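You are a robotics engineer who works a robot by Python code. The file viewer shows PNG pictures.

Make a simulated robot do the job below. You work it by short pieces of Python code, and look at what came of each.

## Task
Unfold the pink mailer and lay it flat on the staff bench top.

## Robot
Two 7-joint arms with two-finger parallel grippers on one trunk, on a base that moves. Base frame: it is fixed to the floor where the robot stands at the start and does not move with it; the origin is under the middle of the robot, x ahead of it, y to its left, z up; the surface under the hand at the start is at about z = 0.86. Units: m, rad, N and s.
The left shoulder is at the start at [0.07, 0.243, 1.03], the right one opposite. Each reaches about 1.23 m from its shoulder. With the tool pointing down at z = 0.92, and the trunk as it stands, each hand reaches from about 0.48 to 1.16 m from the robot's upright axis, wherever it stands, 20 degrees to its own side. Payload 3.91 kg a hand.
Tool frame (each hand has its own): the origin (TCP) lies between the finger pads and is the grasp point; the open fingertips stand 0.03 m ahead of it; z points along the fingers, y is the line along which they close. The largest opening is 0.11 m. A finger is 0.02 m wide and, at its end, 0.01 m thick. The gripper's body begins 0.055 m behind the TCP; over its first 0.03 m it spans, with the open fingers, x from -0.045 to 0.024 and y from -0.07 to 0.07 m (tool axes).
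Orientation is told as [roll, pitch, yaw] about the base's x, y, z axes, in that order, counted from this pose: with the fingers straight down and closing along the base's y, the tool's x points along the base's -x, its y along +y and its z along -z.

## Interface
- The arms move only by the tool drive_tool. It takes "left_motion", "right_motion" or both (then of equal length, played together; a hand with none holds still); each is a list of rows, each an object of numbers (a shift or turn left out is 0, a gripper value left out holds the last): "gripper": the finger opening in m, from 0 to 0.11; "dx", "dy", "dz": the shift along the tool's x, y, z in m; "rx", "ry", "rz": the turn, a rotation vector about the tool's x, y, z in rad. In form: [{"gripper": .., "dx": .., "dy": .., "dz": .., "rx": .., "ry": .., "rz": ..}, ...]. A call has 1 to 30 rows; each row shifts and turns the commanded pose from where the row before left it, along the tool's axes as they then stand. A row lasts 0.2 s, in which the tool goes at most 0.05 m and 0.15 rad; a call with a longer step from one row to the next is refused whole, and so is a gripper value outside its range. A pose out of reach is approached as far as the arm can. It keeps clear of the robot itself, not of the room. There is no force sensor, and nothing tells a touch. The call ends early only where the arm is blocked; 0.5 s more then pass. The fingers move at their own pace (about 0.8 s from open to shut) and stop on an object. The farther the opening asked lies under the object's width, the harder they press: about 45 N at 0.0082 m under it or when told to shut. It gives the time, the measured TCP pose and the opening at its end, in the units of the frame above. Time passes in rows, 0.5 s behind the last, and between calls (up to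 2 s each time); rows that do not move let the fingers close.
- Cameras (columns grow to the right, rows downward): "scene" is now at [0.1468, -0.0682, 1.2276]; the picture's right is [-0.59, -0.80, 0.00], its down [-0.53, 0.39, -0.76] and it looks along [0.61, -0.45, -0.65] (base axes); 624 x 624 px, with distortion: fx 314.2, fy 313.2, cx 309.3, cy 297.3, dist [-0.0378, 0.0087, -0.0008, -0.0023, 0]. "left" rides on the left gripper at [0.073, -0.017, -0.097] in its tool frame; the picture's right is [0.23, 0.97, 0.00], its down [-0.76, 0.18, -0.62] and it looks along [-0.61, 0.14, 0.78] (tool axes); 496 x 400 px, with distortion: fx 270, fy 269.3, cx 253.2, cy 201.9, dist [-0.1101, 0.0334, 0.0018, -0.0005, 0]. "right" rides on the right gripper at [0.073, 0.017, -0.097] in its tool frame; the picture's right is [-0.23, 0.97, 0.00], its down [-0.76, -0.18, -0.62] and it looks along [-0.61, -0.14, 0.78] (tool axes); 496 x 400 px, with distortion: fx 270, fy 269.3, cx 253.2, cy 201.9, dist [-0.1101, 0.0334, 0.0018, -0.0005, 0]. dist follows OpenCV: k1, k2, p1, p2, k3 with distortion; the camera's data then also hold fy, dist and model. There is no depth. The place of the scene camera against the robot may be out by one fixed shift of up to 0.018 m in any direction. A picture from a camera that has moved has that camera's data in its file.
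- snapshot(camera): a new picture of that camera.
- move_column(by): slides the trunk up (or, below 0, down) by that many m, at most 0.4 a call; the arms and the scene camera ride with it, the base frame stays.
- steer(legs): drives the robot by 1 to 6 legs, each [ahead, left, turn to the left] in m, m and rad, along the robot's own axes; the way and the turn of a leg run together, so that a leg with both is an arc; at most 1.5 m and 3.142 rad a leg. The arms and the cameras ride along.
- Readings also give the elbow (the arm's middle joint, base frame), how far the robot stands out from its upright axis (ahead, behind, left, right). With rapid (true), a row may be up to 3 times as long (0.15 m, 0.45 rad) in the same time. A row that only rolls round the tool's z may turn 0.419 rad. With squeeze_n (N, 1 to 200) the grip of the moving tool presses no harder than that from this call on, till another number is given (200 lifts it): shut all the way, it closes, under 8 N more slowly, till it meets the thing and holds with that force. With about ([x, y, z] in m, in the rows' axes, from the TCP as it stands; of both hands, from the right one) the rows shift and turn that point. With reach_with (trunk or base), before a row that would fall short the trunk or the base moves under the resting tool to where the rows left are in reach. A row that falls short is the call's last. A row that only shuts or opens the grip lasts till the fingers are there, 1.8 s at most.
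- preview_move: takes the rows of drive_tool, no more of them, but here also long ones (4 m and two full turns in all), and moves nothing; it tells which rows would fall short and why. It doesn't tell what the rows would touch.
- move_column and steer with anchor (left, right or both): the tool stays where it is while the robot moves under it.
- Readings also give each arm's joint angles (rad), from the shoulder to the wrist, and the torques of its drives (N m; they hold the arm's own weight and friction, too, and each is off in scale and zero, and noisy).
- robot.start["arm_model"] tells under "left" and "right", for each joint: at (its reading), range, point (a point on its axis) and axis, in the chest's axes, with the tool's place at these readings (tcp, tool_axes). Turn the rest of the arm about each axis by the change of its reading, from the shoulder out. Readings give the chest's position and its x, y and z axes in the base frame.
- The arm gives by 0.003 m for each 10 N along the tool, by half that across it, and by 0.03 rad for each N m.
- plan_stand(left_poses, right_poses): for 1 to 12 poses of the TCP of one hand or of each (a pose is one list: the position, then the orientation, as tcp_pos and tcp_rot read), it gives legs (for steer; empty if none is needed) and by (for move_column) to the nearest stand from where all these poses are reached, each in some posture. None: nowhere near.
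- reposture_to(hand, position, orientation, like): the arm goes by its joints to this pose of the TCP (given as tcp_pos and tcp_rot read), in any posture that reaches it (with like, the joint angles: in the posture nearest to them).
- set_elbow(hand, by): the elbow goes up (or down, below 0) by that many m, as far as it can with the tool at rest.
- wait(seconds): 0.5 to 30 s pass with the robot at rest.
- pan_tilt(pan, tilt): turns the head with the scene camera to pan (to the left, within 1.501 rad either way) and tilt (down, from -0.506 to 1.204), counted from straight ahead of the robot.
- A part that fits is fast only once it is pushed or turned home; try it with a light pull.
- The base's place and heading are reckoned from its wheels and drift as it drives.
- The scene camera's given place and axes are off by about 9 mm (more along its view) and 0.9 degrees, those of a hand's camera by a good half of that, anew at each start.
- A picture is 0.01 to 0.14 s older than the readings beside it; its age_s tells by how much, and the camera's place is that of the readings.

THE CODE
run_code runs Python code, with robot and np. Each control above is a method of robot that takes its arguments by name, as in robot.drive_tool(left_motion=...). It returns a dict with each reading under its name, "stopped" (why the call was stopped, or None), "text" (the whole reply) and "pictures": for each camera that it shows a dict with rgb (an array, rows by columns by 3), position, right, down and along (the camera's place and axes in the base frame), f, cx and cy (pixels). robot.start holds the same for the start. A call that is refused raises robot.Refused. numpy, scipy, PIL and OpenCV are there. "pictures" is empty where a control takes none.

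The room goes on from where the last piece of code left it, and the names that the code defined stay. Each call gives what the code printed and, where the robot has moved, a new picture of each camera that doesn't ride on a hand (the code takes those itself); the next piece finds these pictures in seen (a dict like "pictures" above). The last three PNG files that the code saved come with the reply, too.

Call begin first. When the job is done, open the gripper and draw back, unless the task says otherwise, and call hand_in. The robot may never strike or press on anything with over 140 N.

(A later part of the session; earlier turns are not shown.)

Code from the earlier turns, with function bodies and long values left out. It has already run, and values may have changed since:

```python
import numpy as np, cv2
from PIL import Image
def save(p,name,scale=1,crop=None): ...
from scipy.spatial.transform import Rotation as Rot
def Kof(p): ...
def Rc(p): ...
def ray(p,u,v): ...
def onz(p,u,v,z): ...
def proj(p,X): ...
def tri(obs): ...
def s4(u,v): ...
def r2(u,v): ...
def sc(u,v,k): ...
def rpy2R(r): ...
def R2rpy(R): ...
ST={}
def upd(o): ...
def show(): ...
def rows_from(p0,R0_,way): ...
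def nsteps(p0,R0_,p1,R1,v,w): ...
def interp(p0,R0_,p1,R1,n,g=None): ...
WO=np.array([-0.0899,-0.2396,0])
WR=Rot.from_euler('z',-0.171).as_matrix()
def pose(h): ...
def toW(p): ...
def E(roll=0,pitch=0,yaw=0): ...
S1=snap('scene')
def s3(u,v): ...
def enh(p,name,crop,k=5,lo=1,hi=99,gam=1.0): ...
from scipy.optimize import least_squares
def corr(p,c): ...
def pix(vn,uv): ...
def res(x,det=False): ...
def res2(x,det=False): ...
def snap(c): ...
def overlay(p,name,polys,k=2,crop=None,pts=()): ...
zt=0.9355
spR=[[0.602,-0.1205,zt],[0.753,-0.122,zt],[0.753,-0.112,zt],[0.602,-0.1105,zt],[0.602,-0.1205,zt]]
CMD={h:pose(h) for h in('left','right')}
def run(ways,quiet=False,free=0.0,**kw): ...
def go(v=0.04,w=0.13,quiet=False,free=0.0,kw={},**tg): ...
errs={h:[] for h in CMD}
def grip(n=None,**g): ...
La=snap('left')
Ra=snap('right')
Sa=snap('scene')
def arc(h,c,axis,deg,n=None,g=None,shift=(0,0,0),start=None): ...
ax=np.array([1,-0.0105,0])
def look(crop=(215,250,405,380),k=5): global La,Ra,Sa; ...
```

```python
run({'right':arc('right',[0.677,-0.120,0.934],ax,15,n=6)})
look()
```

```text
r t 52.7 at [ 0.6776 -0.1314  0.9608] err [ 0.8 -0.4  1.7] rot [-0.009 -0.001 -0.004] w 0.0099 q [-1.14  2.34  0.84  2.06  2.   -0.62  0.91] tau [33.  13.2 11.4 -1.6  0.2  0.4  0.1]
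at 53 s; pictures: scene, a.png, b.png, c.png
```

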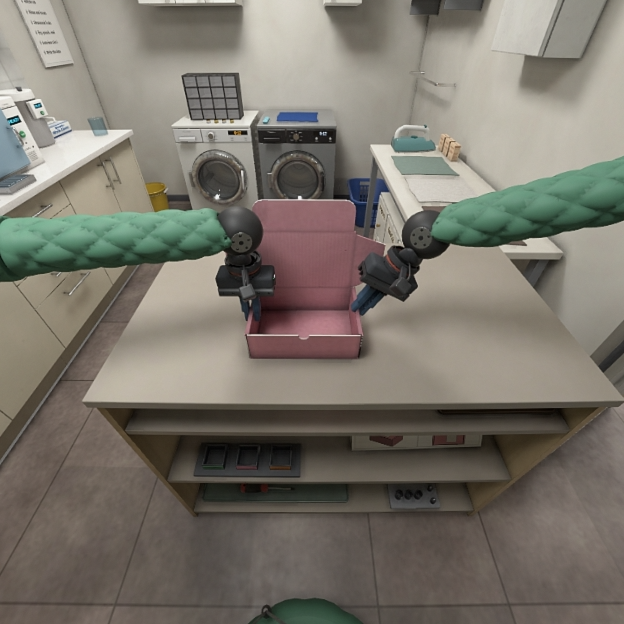

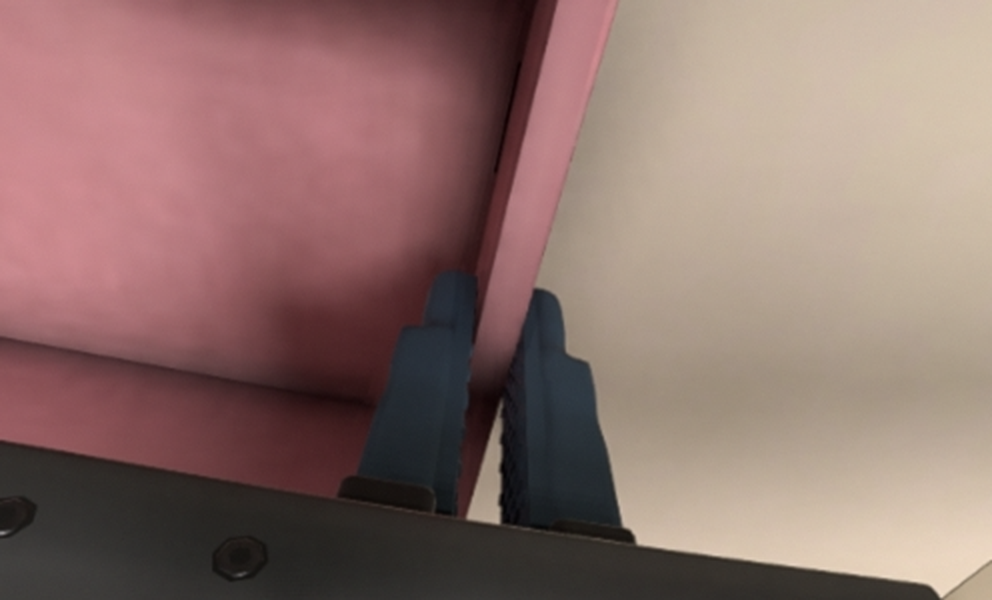

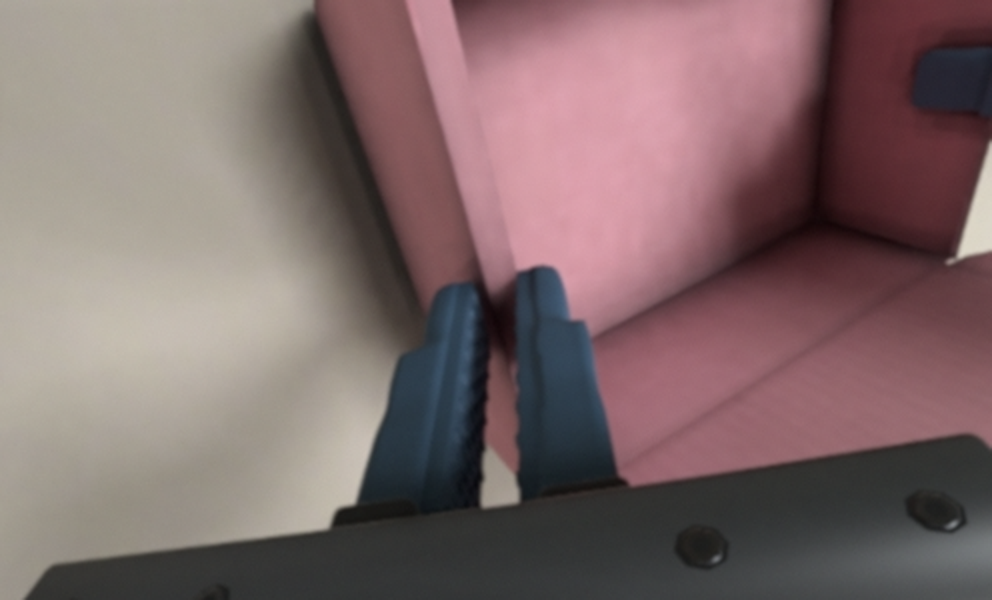

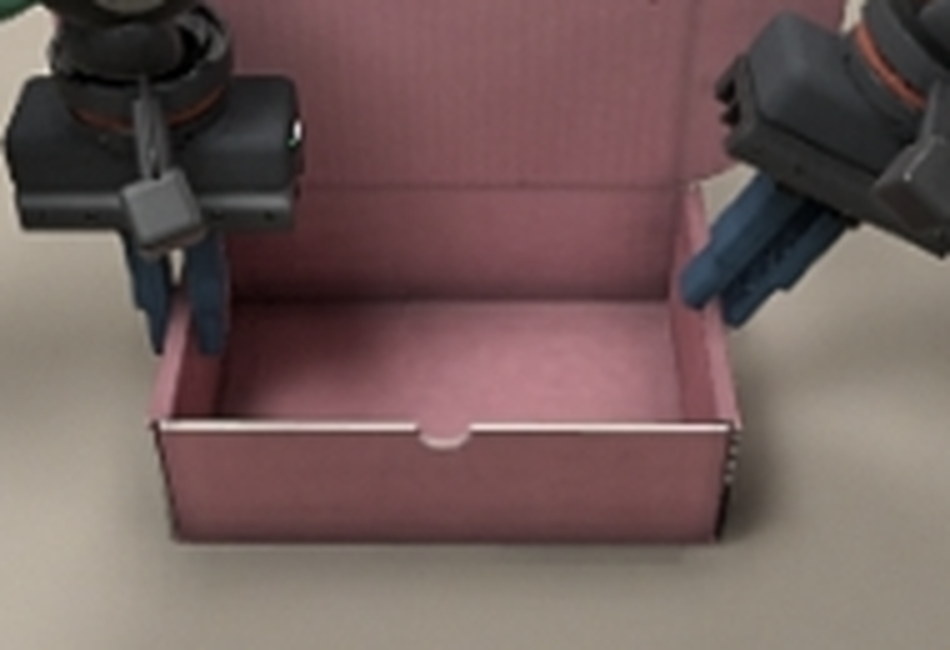

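```python
def sbs(items,name):
    ims=[]
    for p,crop,k in items:
        im=p['rgb'][crop[1]:crop[3],crop[0]:crop[2]]
        ims.append(cv2.resize(np.ascontiguousarray(im),None,fx=k,fy=k,interpolation=cv2.INTER_CUBIC))
    H=max(i.shape[0] for i in ims)
    Image.fromarray(np.hstack([np.pad(i,((0,H-i.shape[0]),(0,6),(0,0))) for i in ims])).save(name)
def multi(c,n=6):
    ps=[snap(c) for _ in range(n)]; p=dict(ps[0]); p['rgb']=np.mean([q['rgb'] for q in ps],0).astype(np.uint8); return p
Sm=multi('scene')
sbs([(S1,(335,280,375,370),11),(Sm,(335,280,375,370),11)],'a.png')
overlay(Ra,'b.png',[spR,[[0.602,-0.1185,0.861],[0.753,-0.120,0.861]],[[0.602,-0.1205,0.861+.0745],[0.602,-0.1185,0.861]]],k=3,crop=(120,0,400,280))
```

```text
at 53 s; pictures: a.png, b.png
```

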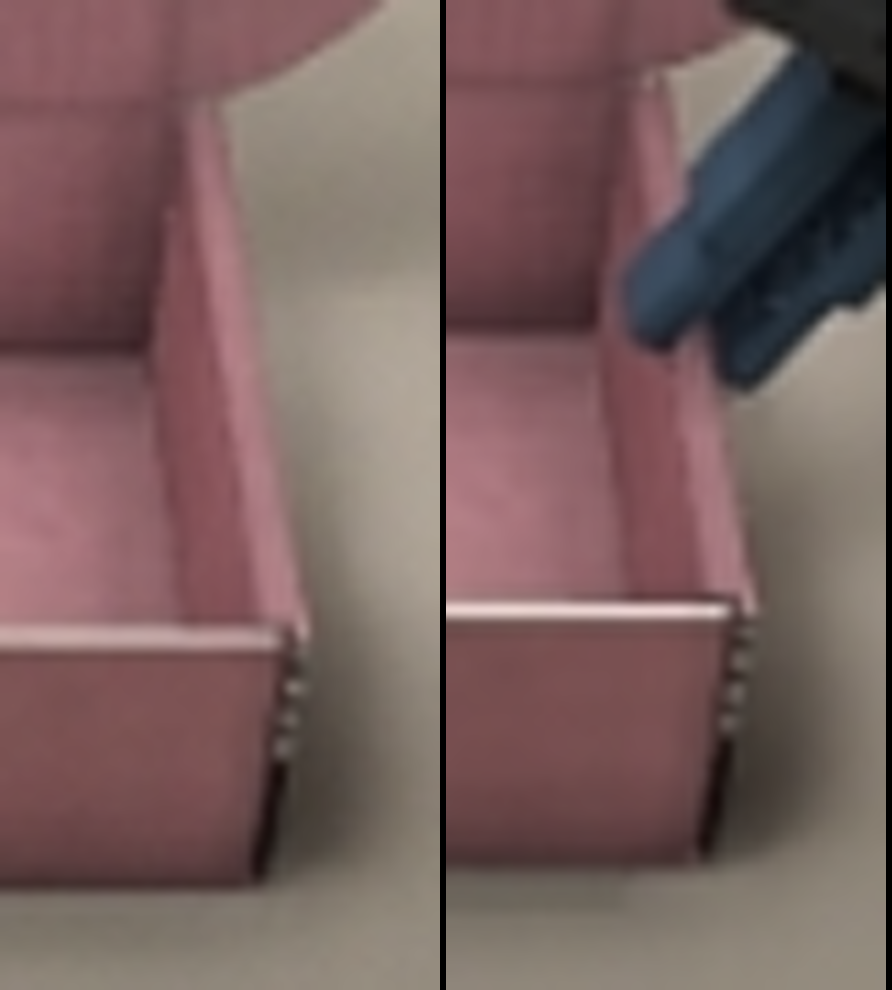

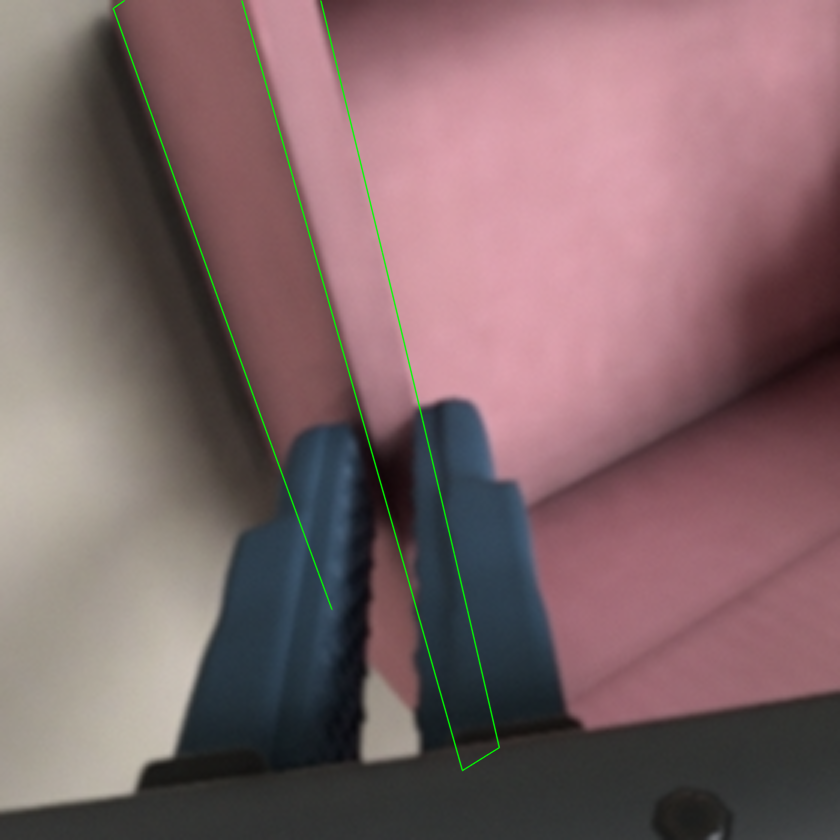

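```python
AM=robot.start['arm_model']
def chestW():
    return WR.T@(np.array(ST['chest position'])-WO), WR.T@np.array(ST['chest axes']).T
def fk(h,q,ch=None):
    m=AM[h]; cp,cR=ch or chestW()
    R=cR.copy(); t=cp.copy(); P=[];Ax=[]
    for i in range(7):
        a=np.array(m['axis'][i]);a=a/np.linalg.norm(a);p=np.array(m['point'][i])
        P.append(R@p+t);Ax.append(R@a)
        Q=Rot.from_rotvec(a*(q[i]-m['at'][i])).as_matrix()
        t=t+R@(p-Q@p);R=R@Q
    return R@np.array(m['tcp'])+t,R@np.array(m['tool_axes']).T,np.array(P),np.array(Ax)
def jac(h,q):
    p,R,P,Ax=fk(h,q); return np.vstack([np.cross(Ax,p-P).T,Ax.T])
for h in CMD: print(h,fk(h,ST[h+'_joint angles'])[0],pose(h)[0])
def taus(n=8):
    T={h:[] for h in CMD}
    for i in range(n):
        upd(robot.wait(seconds=0.5))
        for h in CMD: T[h].append(ST[h+'_joint torques'])
    return {h:np.array(T[h]) for h in T}
def wrench(h,T1,T0):
    # force the hand exerts on the surroundings
    J=jac(h,ST[h+'_joint angles']); s=np.array([1,1,.7,.7,.12,.15,.12])
    d=T1[h].mean(0)-T0[h].mean(0)
    return np.linalg.lstsq(J.T/s[:,None],d/s,rcond=None)[0]
T1=taus(); grip(None,right=0.03); T0=taus()
print(T1['right'].mean(0),T1['right'].std(0));print(T0['right'].mean(0))
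print('R',wrench('right',T1,T0),'L',wrench('left',T1,T0))
look()
```

```text
left [0.6717 0.1152 0.9462] [0.6764 0.1137 0.9389]
right [ 0.6724 -0.1296  0.9659] [ 0.6776 -0.1314  0.9608]
r t 57.5 at [ 0.6768 -0.1314  0.9589] err [-0.  -0.4 -0.2] rot [ 0.002  0.001 -0.004] w 0.0299 q [-1.14  2.34  0.84  2.06  2.01 -0.62  0.9 ] tau [33.3 11.2 12.1 -2.2  0.1  0.3 -0.1]
[32.5988 11.795  11.615  -2.0088  0.195   0.3162 -0.1413] [0.2654 0.4046 0.3231 0.192  0.0738 0.0761 0.059 ]
[33.3775 11.1862 11.805  -2.1837  0.0562  0.2938 -0.0925]
R [ 0.8374  1.0703 -1.2085  0.1458  0.3041  0.2334] L [-1.5862 -0.3275  0.0211 -0.2004 -0.4556 -0.0583]
at 62 s; pictures: scene, a.png, b.png, c.png
```

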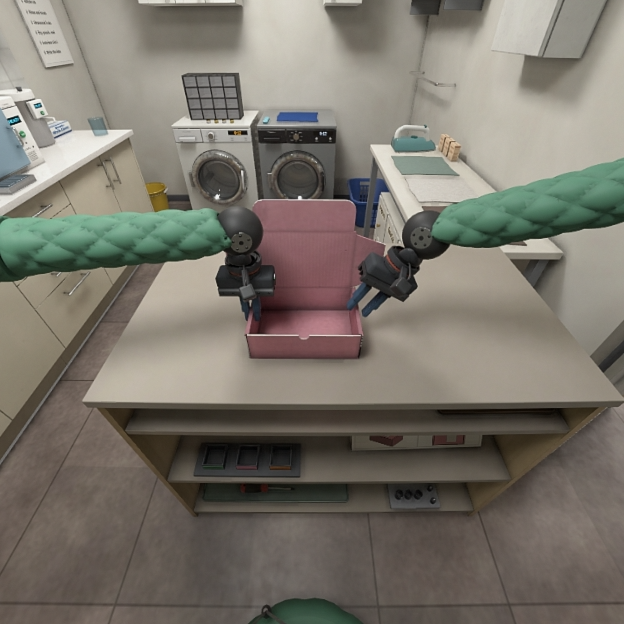

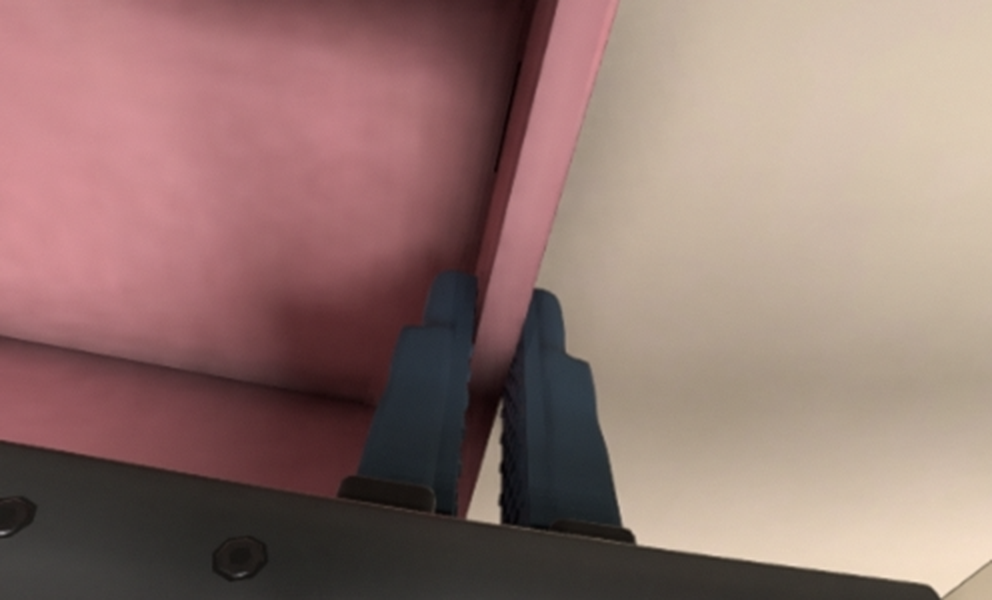

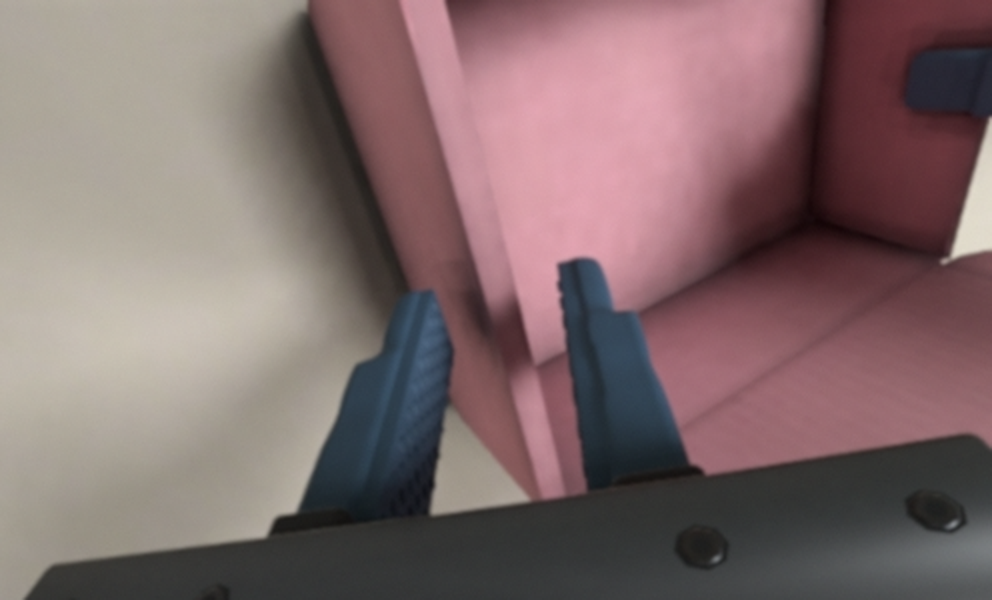

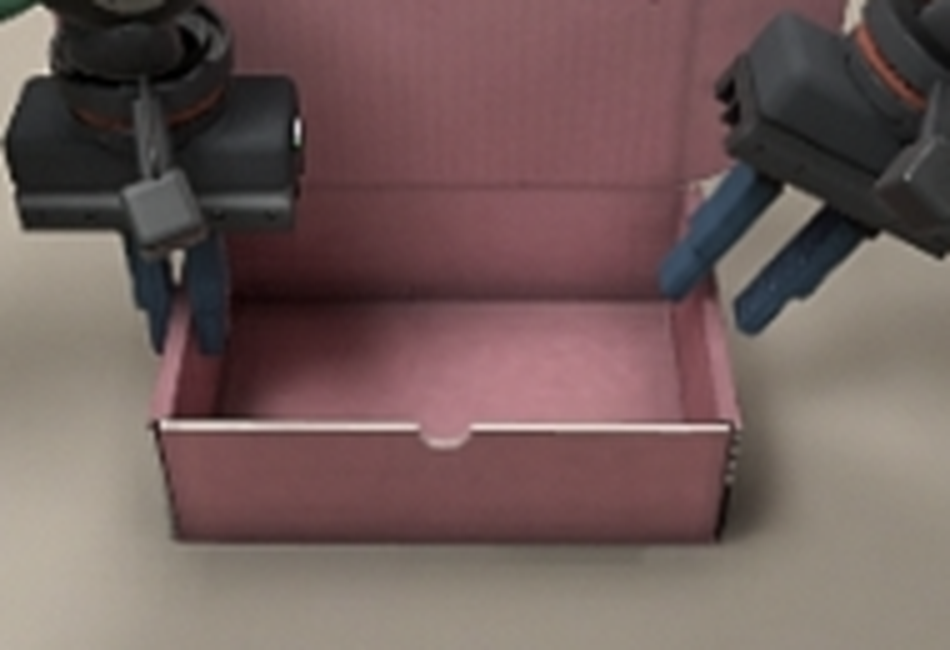

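```python
def RX(d): return Rot.from_euler('x',d,degrees=True).as_matrix()
def RY(d): return Rot.from_euler('y',d,degrees=True).as_matrix()
def RZ(d): return Rot.from_euler('z',d,degrees=True).as_matrix()
grip(None,left=0.035)
go(left=([0.677,0.114,1.0],None),right=([0.677,-0.14,1.0],None),free=0.2)
Lh=RZ(-0.6)@RX(-20)@E(0,0,-90)
go(left=([0.604,-0.02,1.0],Lh),right=([0.677,-0.117,1.0],E(0,0,-0.6)),free=0.2)
go(v=0.015,left=([0.604,-0.025,0.945],Lh),free=0.2)
look()
overlay(La,'a.png',[spR,[[0.602,-0.12,zt],[0.6045,0.118,zt]]])
```

```text
l t 62.1 at [0.6775 0.1124 0.9389] err [ 0.5 -1.6 -1.1] rot [-0.005  0.001 -0.003] w 0.0351 q [ 1.48  0.74 -1.63  2.02  1.45 -1.48  1.27] tau [39.8  2.5 19.8  2.6  0.1 -0.2  0.4]
l t 63.6 at [0.6754 0.1156 1.0028] err [-1.6  1.6  2.8] rot [-0.005  0.001 -0.003] w 0.0351 q [ 1.53  0.75 -1.58  2.04  1.52 -1.54  1.27] tau [39.9  0.9 18.6 -2.5  0.2 -0.4  0.3]
r t 63.6 at [ 0.6773 -0.1397  1.0011] err [0.3 0.3 1.1] rot [ 0.002  0.001 -0.004] w 0.0299 q [-1.05  2.34  0.8   2.07  2.1  -0.63  0.85] tau [32.9 13.8 11.3 -2.9  0.2  0.2 -0.1]
l t 67.4 at [ 0.6042 -0.0194  0.9995] err [ 0.2  0.6 -0.5] rot [-0.002 -0.002 -0.   ] w 0.0351 q [ 1.46  0.65 -1.54  2.15  1.49 -1.24 -0.09] tau [39.1  2.  18.1  3.3 -0.1  0.1  0.4]
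r t 67.4 at [ 0.6774 -0.1159  1.0002] err [0.4 1.1 0.2] rot [ 0.003 -0.001 -0.003] w 0.0299 q [-1.04  2.56  0.86  2.04  1.81 -1.03  1.25] tau [35.1  8.3 11.  -4.4 -0.2 -0.1 -0.1]
l t 68.8 at [ 0.6037 -0.025   0.9444] err [-0.3 -0.  -0.6] rot [-0.002 -0.002 -0.   ] w 0.0351 q [ 1.4   0.63 -1.59  2.13  1.41 -1.19 -0.09] tau [38.9  2.1 17.9  4.  -0.2 -0.2  0.5]
at 69 s; pictures: scene, b.png, c.png, a.png
```

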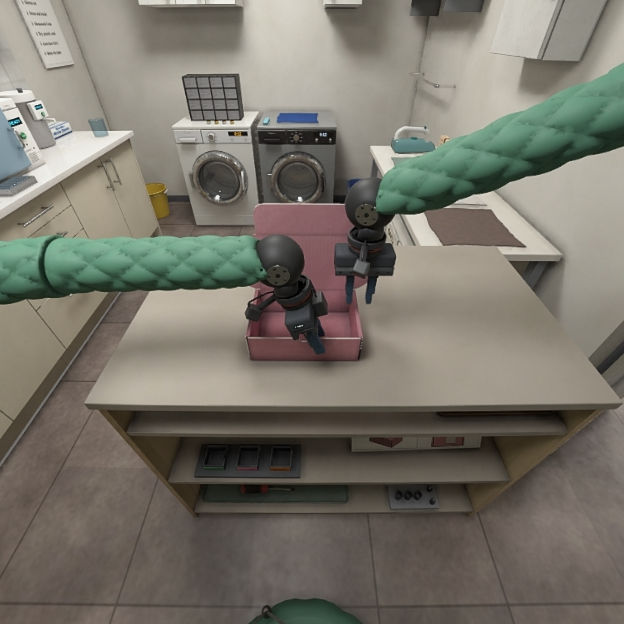

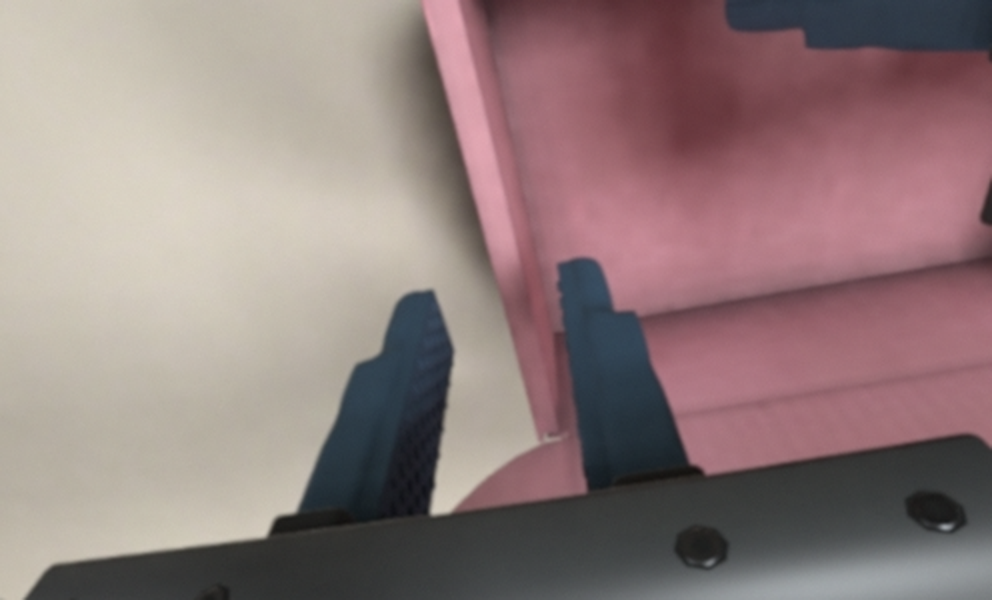

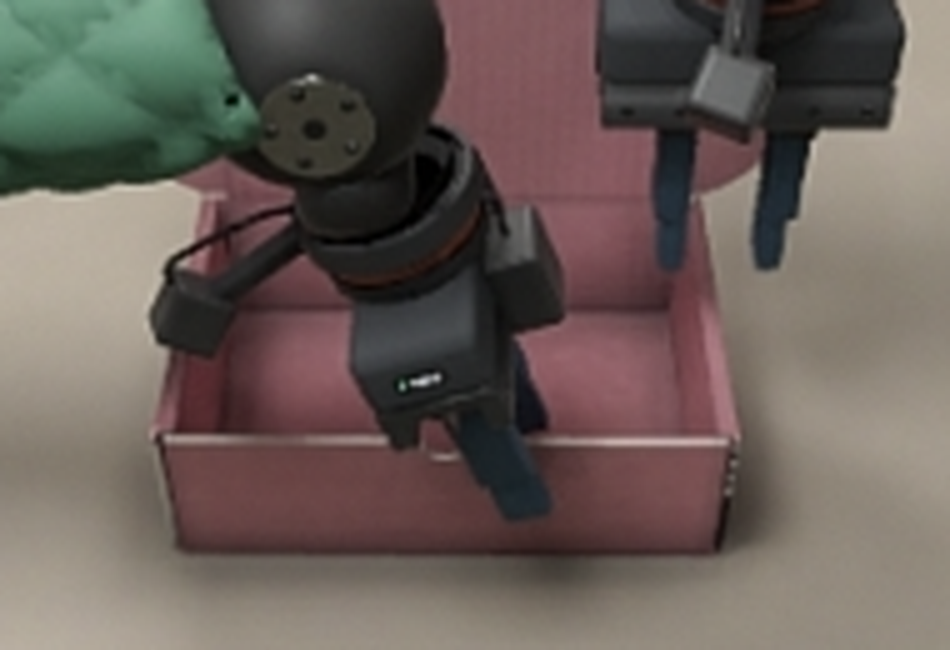

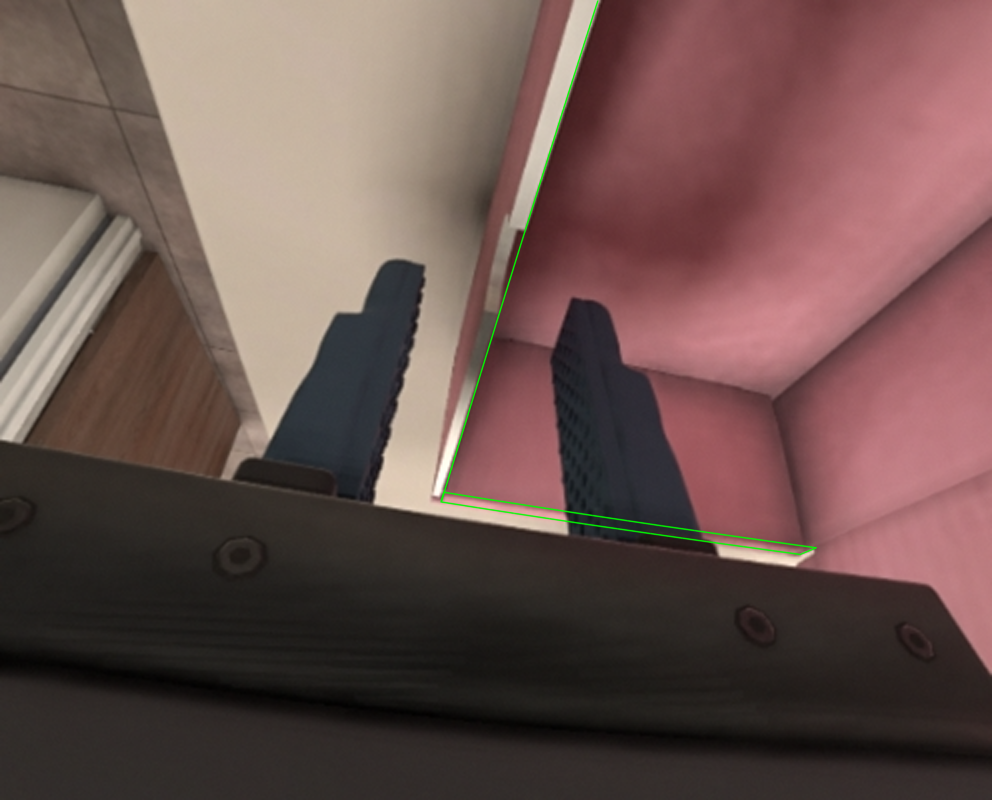

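```python
go(left=([0.602,-0.025,0.945],Lh))
grip(20,left=0.0)
def tipPose(tip,R): return (np.array(tip,float)-R[:,2]*0.03,R)
Rr=RZ(-0.6)@RX(-8)@E()
go(v=0.015,right=tipPose([0.695,-0.1163,0.9305],Rr),free=0.2)
grip(200,right=0.0)
seq=[multi('left',3)]
for k in range(3):
    run({'right':arc('right',[0.695,-0.120,0.934],ax,12,n=4)})
    seq.append(multi('left',3))
def vstack(items,name):
    ims=[cv2.resize(np.ascontiguousarray(p['rgb'][c[1]:c[3],c[0]:c[2]]),None,fx=k,fy=k,interpolation=cv2.INTER_CUBIC) for p,c,k in items]
    Image.fromarray(np.vstack([np.pad(i,((0,4),(0,0),(0,0))) for i in ims])).save(name)
look()
sbs([(p,(300,165,420,300),3) for p in seq],'a.png')
```

```text
l t 69.3 at [ 0.602  -0.0256  0.9448] err [ 0.  -0.6 -0.2] rot [-0.002 -0.002 -0.   ] w 0.0351 q [ 1.4   0.63 -1.59  2.13  1.41 -1.19 -0.09] tau [38.   2.5 18.   3.8 -0.3  0.1  0.6]
l t 71.9 at [ 0.6019 -0.0255  0.9452] err [-0.1 -0.5  0.2] rot [-0.003  0.001 -0.   ] w 0.0026 q [ 1.4   0.63 -1.59  2.13  1.41 -1.19 -0.09] tau [42.3  2.1 18.3  1.2 -0.2  0.2  0.4]
r t 73.0 at [ 0.6851 -0.1165  0.9774] err [-9.9 -4.4 17.2] rot [ 0.063 -0.007 -0.002] w 0.0299 q [-1.15  2.55  0.94  2.01  1.71 -1.16  1.3 ] tau [36.2  6.8 11.4 -3.9 -0.1 -0.1 -0.1]
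r t 73.8 at [ 0.6867 -0.1165  0.9776] err [-6.3 -3.5 14. ] rot [ 0.052 -0.003 -0.001] w 0.0 q [-1.15  2.55  0.94  2.01  1.71 -1.16  1.3 ] tau [36.5  6.4 11.5 -4.1 -0.2 -0.2 -0.2]
r t 75.1 at [ 0.6863 -0.1229  0.9795] err [-6.7 -3.6 15.1] rot [ 0.054 -0.007 -0.002] w 0.0 q [-1.14  2.46  0.93  2.03  1.76 -0.98  1.21] tau [34.4  9.2 12.1 -3.8 -0.2  0.1 -0. ]
r t 76.3 at [ 0.6873 -0.1289  0.9764] err [-5.7 -3.3 12.5] rot [ 0.053 -0.004 -0.001] w 0.0 q [-1.15  2.39  0.91  2.04  1.86 -0.8   1.07] tau [35.   8.9 12.2 -2.9 -0.   0.2 -0.1]
r t 77.6 at [ 0.6871 -0.1359  0.9757] err [-5.7 -4.1 13.6] rot [ 0.052 -0.003  0.003] w 0.0 q [-1.14  2.33  0.85  2.04  2.07 -0.62  0.84] tau [33.3 11.9 12.  -2.4 -0.1  0.2 -0. ]
at 78 s; pictures: scene, b.png, c.png, a.png
```

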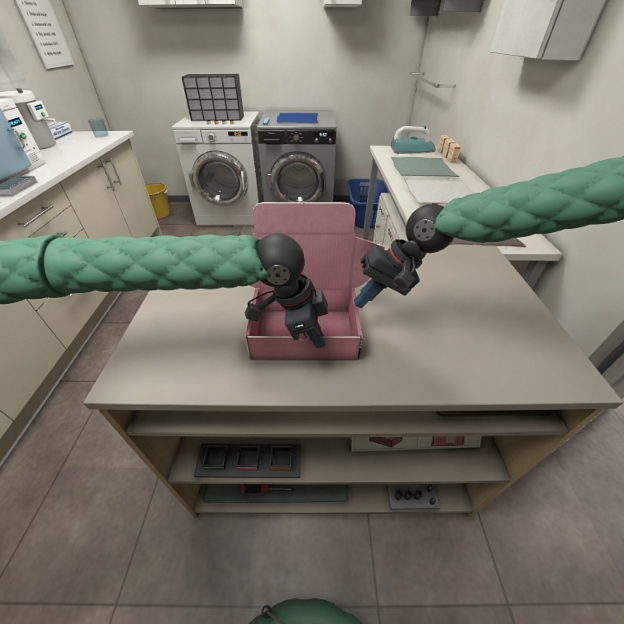

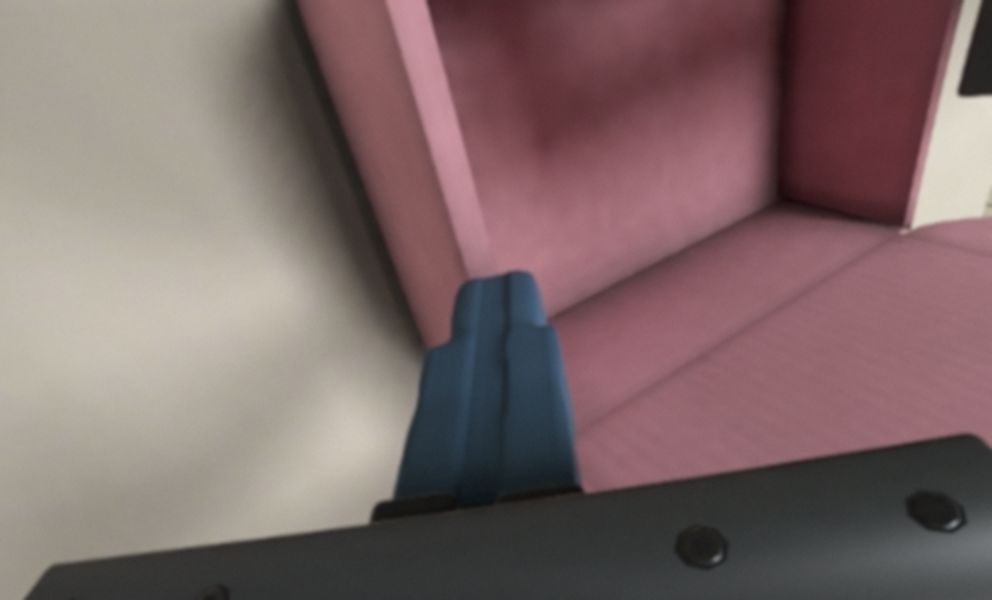

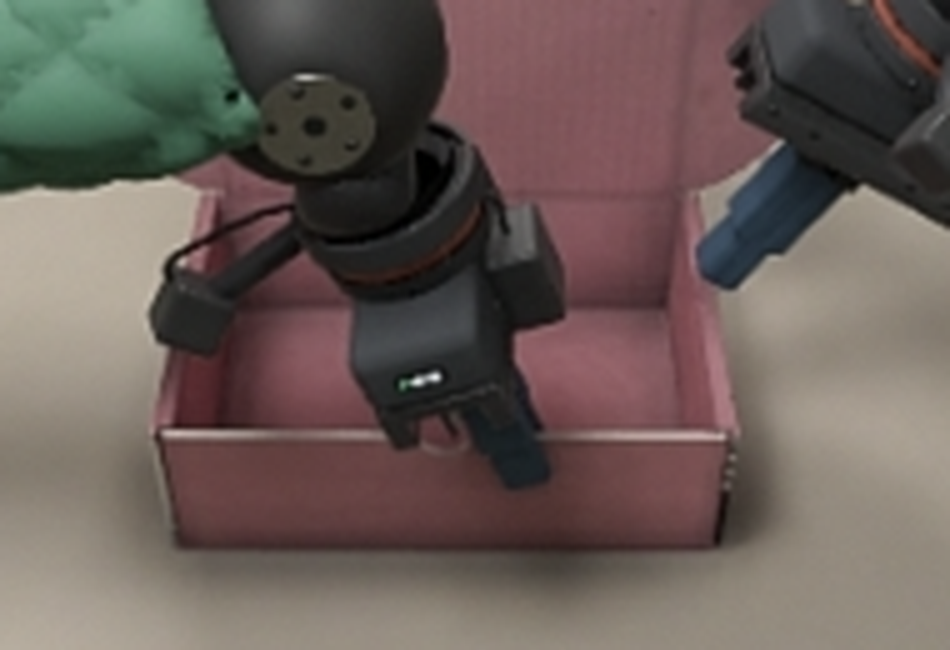

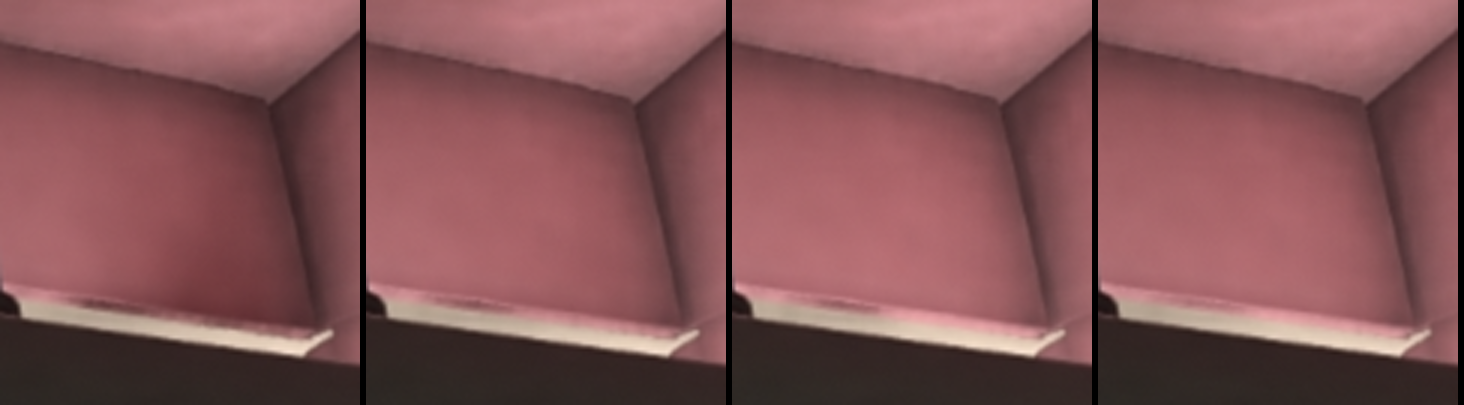

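```python
print([k for k in ST])
STD=['t','left_tcp_pos','left_tcp_rot','left_width','left_joint angles','left_joint torques','left_elbow','right_tcp_pos','right_tcp_rot','right_width','right_joint angles','right_joint torques','right_elbow','trunk travel left (down, up)','robot x, y, heading','stands out','chest position','chest axes','head pan, tilt']
class Short(Exception): pass
def run(ways,quiet=False,free=0.0,**kw):
    n=max(len(w) for w in ways.values())
    ways={h:list(w)+[w[-1]]*(n-len(w)) for h,w in ways.items()}
    ok=True
    for i in range(0,n,30):
        args={h+'_motion':rows_from(*CMD[h],w[i:i+30]) for h,w in ways.items()}
        o=upd(robot.drive_tool(**args,**kw))
        for h,w in ways.items(): CMD[h]=tuple(w[i:i+30][-1][:2])
        extra=[ln for ln in o['text'].split('\n') if not any(ln.startswith(k+':') for k in STD)]
        if extra: print('!!',extra)
        if o['stopped'] or extra:
            ok=False
            for h in ways: CMD[h]=pose(h)
            break
    for h,w in ways.items():
        p,R=pose(h); ep=p-w[-1][0]; er=Rot.from_matrix(R@w[-1][1].T).as_rotvec()
        if not quiet or not ok: print(h[0],'t',ST['t'],'at',p,'err',np.round(ep*1000,1),'rot',np.round(er,3),'w',ST[h+'_width'],'q',np.round(ST[h+'_joint angles'],2),'tau',np.round(ST[h+'_joint torques'],1))
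        if ok and free: CMD[h]=(CMD[h][0]+free*ep,Rot.from_rotvec(free*er).as_matrix()@CMD[h][1])
    if not ok: raise Short(str(o['stopped']))
    return o
CMD['right']=pose('right')
grip(None,left=0.03,right=0.03)
go(left=([0.602,0.04,0.945],Lh),right=([0.695,-0.117,0.99],E(0,0,-0.6)),free=0.4)
grip(20,left=0.0)
go(v=0.015,right=tipPose([0.695,-0.1163,0.945],Rr),free=0.4)
go(v=0.015,right=tipPose([0.695,-0.1163,0.9305],Rr),free=0.3)
look()
```

```text
['stopped', 't', 'left_tcp_pos', 'left_tcp_rot', 'left_width', 'left_joint angles', 'left_joint torques', 'left_elbow', 'right_tcp_pos', 'right_tcp_rot', 'right_width', 'right_joint angles', 'right_joint torques', 'right_elbow', 'trunk travel left (down, up)', 'robot x, y, heading', 'stands out', 'chest position', 'chest axes', 'head pan, tilt', 'right hand out of reach, approached as far as the arm can', "left joints allow a turn about the tool's z of", "right joints allow a turn about the tool's z of"]
!! ["left joints allow a turn about the tool's z of: [2.793, -3.142]", "right joints allow a turn about the tool's z of: [2.618, -3.84]"]
l t 79.1 at [ 0.6026 -0.0249  0.9451] err [0.6 0.1 0.1] rot [ 0.    -0.    -0.001] w 0.0297 q [ 1.4   0.64 -1.59  2.13  1.41 -1.2  -0.09] tau [40.4  4.3 17.7  3.7  0.3 -0.1  0.2]
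r t 79.1 at [ 0.6862 -0.1365  0.9771] err [-0.9 -0.7  1.4] rot [0.002 0.002 0.   ] w 0.0299 q [-1.14  2.33  0.85  2.04  2.07 -0.62  0.84] tau [33.8 11.9 11.1 -2.6  0.1  0.2 -0. ]
Traceback (most recent call last):
  File "code23", line 25, in <module>
    grip(None,left=0.03,right=0.03)
    ~~~~^^^^^^^^^^^^^^^^^^^^^^^^^^^
  File "code16", line 6, in grip
    return run({h:[(*CMD[h],w)] for h,w in g.items()},**kw)
  File "code23", line 22, in run
    if not ok: raise Short(str(o['stopped']))
               ^^^^^^^^^^^^^^^^^^^^^^^^^^^^^^
Short: None
at 79 s; pictures: scene
```

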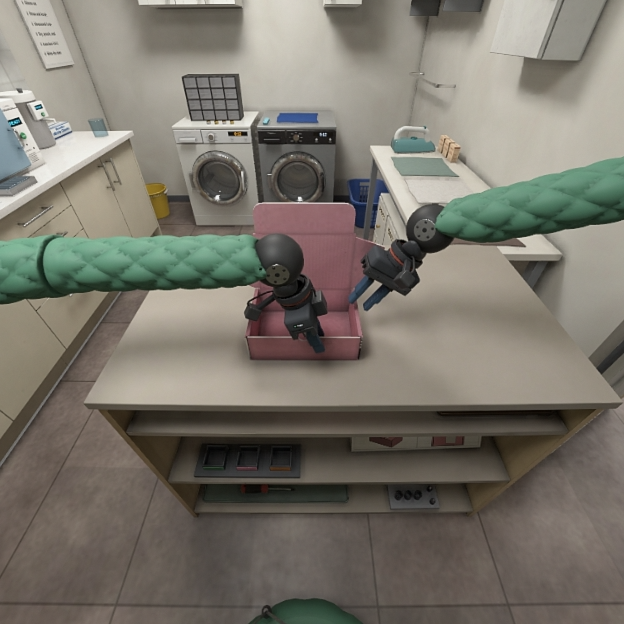

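```python
STD+=["left joints allow a turn about the tool's z of","right joints allow a turn about the tool's z of"]
go(left=([0.602,0.04,0.945],Lh),right=([0.695,-0.117,0.99],E(0,0,-0.6)),free=0.4)
grip(20,left=0.0)
go(v=0.015,right=tipPose([0.695,-0.1163,0.945],Rr),free=0.4)
go(v=0.015,right=tipPose([0.695,-0.1163,0.9305],Rr),free=0.3)
look()
```

```text
l t 81.3 at [0.6    0.0397 0.9463] err [-2.  -0.3  1.3] rot [-0.002  0.001 -0.001] w 0.0297 q [ 1.39  0.76 -1.58  2.18  1.44 -1.19 -0.18] tau [36.9  4.6 15.3  2.7  0.1  0.1  0.7]
r t 81.3 at [ 0.6954 -0.1138  0.9892] err [ 0.4  3.2 -0.8] rot [ 0.003 -0.001 -0.001] w 0.0299 q [-1.1   2.55  0.89  2.    1.78 -1.06  1.24] tau [36.9  6.7 11.5 -3.8 -0.1 -0.  -0.1]
l t 83.3 at [0.6006 0.0394 0.9441] err [-0.6 -0.5 -1.4] rot [-0.002  0.001 -0.001] w 0.0026 q [ 1.39  0.76 -1.58  2.18  1.44 -1.18 -0.18] tau [35.4  2.5 18.6  2.7 -0.5  0.3  0.3]
!! ['right hand out of reach, approached as far as the arm can: row 2 (row 2: joint 1, 2 at its end (1 is at the shoulder); short by 0.008 m and 0.07 rad)']
r t 84.1 at [ 0.6924 -0.1153  0.9836] err [-2.6 -3.1  8.9] rot [ 0.075 -0.002 -0.006] w 0.0299 q [-1.14  2.56  0.94  2.    1.73 -1.15  1.28] tau [37.7  6.  11.2 -3.3 -0.1 -0.1 -0.1]
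Traceback (most recent call last):
  File "code24", line 4, in <module>
    go(v=0.015,right=tipPose([0.695,-0.1163,0.945],Rr),free=0.4)
    ~~^^^^^^^^^^^^^^^^^^^^^^^^^^^^^^^^^^^^^^^^^^^^^^^^^^^^^^^^^^
  File "code15", line 28, in go
    return run({h:interp(*t[:4],n,t[4]) for h,t in T.items()},quiet,free,**kw)
  File "code23", line 22, in run
    if not ok: raise Short(str(o['stopped']))
               ^^^^^^^^^^^^^^^^^^^^^^^^^^^^^^
Short: None
at 84 s; pictures: scene
```

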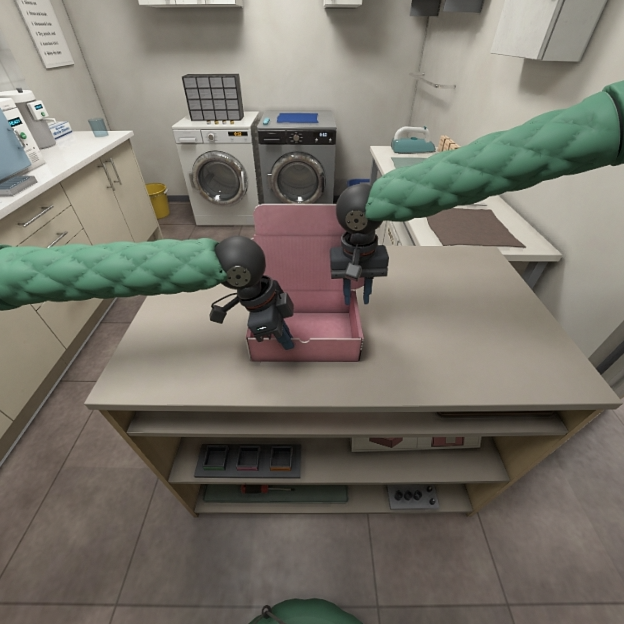

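```python
go(right=([0.66,-0.16,1.1],E()),free=0.3)
go(right=([0.6,-0.36,1.3],E()),free=0.3)
def ik(h,p,R,q0,wq=0.02):
    lo,hi=np.array(AM[h]['range']).T; ch=chestW(); q0=np.clip(np.array(q0,float),lo+1e-3,hi-1e-3)
    def f(q):
        P,Q,_,_=fk(h,q,ch); return np.r_[(P-p)*10,Rot.from_matrix(Q@R.T).as_rotvec()*3,(q-q0)*wq]
    s=least_squares(f,q0,bounds=(lo,hi)); return s.x,np.linalg.norm(s.fun[:3])/10,np.linalg.norm(s.fun[3:6])/3
qs=ik('right',*CMD['right'],[1.7,0.95,-1.5,2.0,1.8,-1.7,1.2]); print(qs,fk('right',qs[0])[2][3])
def repost(h,p,R,like):
    pb=WR@np.array(p)+WO; o=upd(robot.reposture_to(hand=h,position=[float(t) for t in pb],orientation=[float(t) for t in R2rpy(WR@R)],like=[float(t) for t in like]))
    CMD[h]=(np.array(p,float),R)
    print([ln for ln in o['text'].split('\n') if not any(ln.startswith(k+':') for k in STD)],o['stopped'],pose(h)[0],ST[h+'_joint angles'])
q0=np.array(ST['right_joint angles'])
for t in np.linspace(0,1,9):
    P,Q,J,_=fk('right',q0+(qs[0]-q0)*t); print(P,Q[:,2],J[3])
```

```text
r t 86.1 at [ 0.6612 -0.1632  1.1007] err [ 1.2 -3.2  0.7] rot [-0.003 -0.005  0.004] w 0.0299 q [-0.99  2.39  1.01  2.09  1.86 -1.25  1.17] tau [32.6 13.5 11.8 -5.2 -0.1 -0.1 -0.2]
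r t 88.9 at [ 0.6001 -0.3605  1.2986] err [ 0.1 -0.5 -1.4] rot [ 0.006 -0.    -0.003] w 0.0299 q [-0.65  2.01  1.03  2.08  2.04 -1.67  0.87] tau [21.6 32.5 11.6 -7.  -0.1 -0.1 -0.1]
(array([ 1.8634,  1.1683, -1.3769,  2.0599,  1.9072, -1.9146,  0.9668]), np.float64(3.853630420904391e-06), np.float64(1.0937006323084025e-05)) [ 0.3063 -0.7235  1.3091]
[ 0.59   -0.3582  1.3063] [ 0.0065  0.0015 -1.    ] [ 0.2453 -0.7159  1.4266]
[ 0.5621 -0.4436  1.3179] [ 0.0318  0.0049 -0.9995] [ 0.1657 -0.7431  1.4125]
[ 0.5344 -0.5056  1.3089] [ 0.0452  0.0585 -0.9973] [ 0.1102 -0.7639  1.369 ]
[ 0.52   -0.5368  1.2851] [ 0.0495  0.1375 -0.9893] [ 0.0881 -0.777   1.3109]
[ 0.5245 -0.5357  1.2594] [ 0.041   0.2118 -0.9765] [ 0.1015 -0.7818  1.2556]
[ 0.5441 -0.5068  1.2446] [ 0.0192  0.2519 -0.9676] [ 0.1442 -0.7782  1.2195]
[ 0.569  -0.4595  1.2475] [-0.0062  0.2351 -0.972 ] [ 0.2037 -0.7667  1.2143]
[ 0.5894 -0.4062  1.2673] [-0.0172  0.1506 -0.9885] [ 0.2634 -0.748   1.2451]
[ 0.6    -0.3602  1.2996] [-0.      0.0018 -1.0001] [ 0.3063 -0.7235  1.3091]
at 89 s; pictures: scene
```

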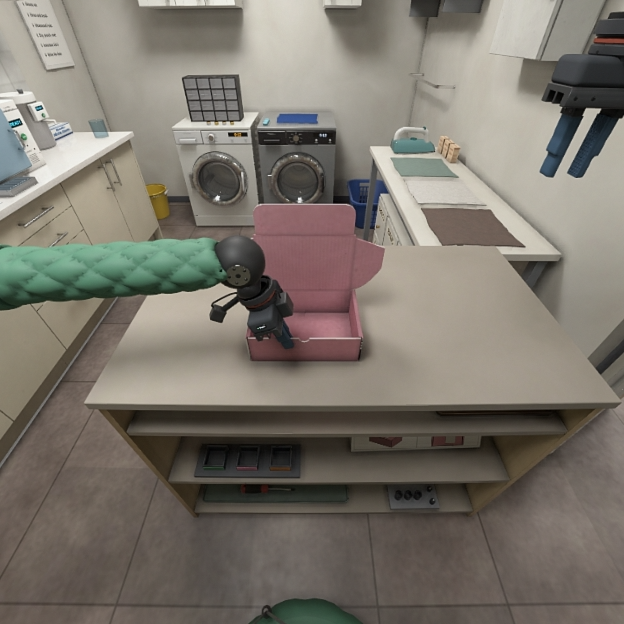

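```python
repost('right',*CMD['right'],qs[0])
go(right=([0.66,-0.16,1.1],E()),free=0.4)
go(right=([0.69,-0.117,1.0],E(0,0,-0.6)),free=0.4)
go(v=0.015,right=tipPose([0.69,-0.1163,0.945],Rr),free=0.3)
go(v=0.015,right=tipPose([0.69,-0.1163,0.9305],Rr),free=0.3)
look(); overlay(Ra,'b.png',[spR])
```

```text
[] None [ 0.5992 -0.3609  1.2993] [1.812, 1.173, -1.299, 2.086, 1.904, -1.937, 0.991]
r t 101.5 at [ 0.6632 -0.1579  1.099 ] err [ 3.2  2.1 -1. ] rot [ 0.002 -0.002  0.   ] w 0.0299 q [ 1.63  0.84 -1.49  2.08  1.66 -1.66  1.25] tau [33.6 -0.4 13.1 -1.4 -0.2 -0.2  0. ]
r t 102.6 at [ 0.692  -0.1157  1.0007] err [2.  1.3 0.7] rot [-0.001  0.005  0.001] w 0.0299 q [ 1.52  0.75 -1.57  2.01  1.52 -1.56  1.27] tau [34.8  2.4 13.8  0.3 -0.1 -0.  -0.2]
r t 103.5 at [ 0.6885 -0.1122  0.9741] err [-1.5 -0.  -0.6] rot [ 0.001 -0.     0.   ] w 0.0299 q [ 1.53  0.69 -1.63  1.99  1.46 -1.64  1.32] tau [36.8  0.9 12.6 -0.2 -0.2 -0.2 -0. ]
r t 104.5 at [ 0.6894 -0.1123  0.9587] err [-0.7 -0.2 -1.5] rot [ 0.001 -0.     0.001] w 0.0299 q [ 1.51  0.69 -1.64  1.99  1.44 -1.62  1.32] tau [36.6  2.4 13.2  0.3 -0.2 -0.2 -0.2]
at 105 s; pictures: scene, a.png, c.png, b.png
```

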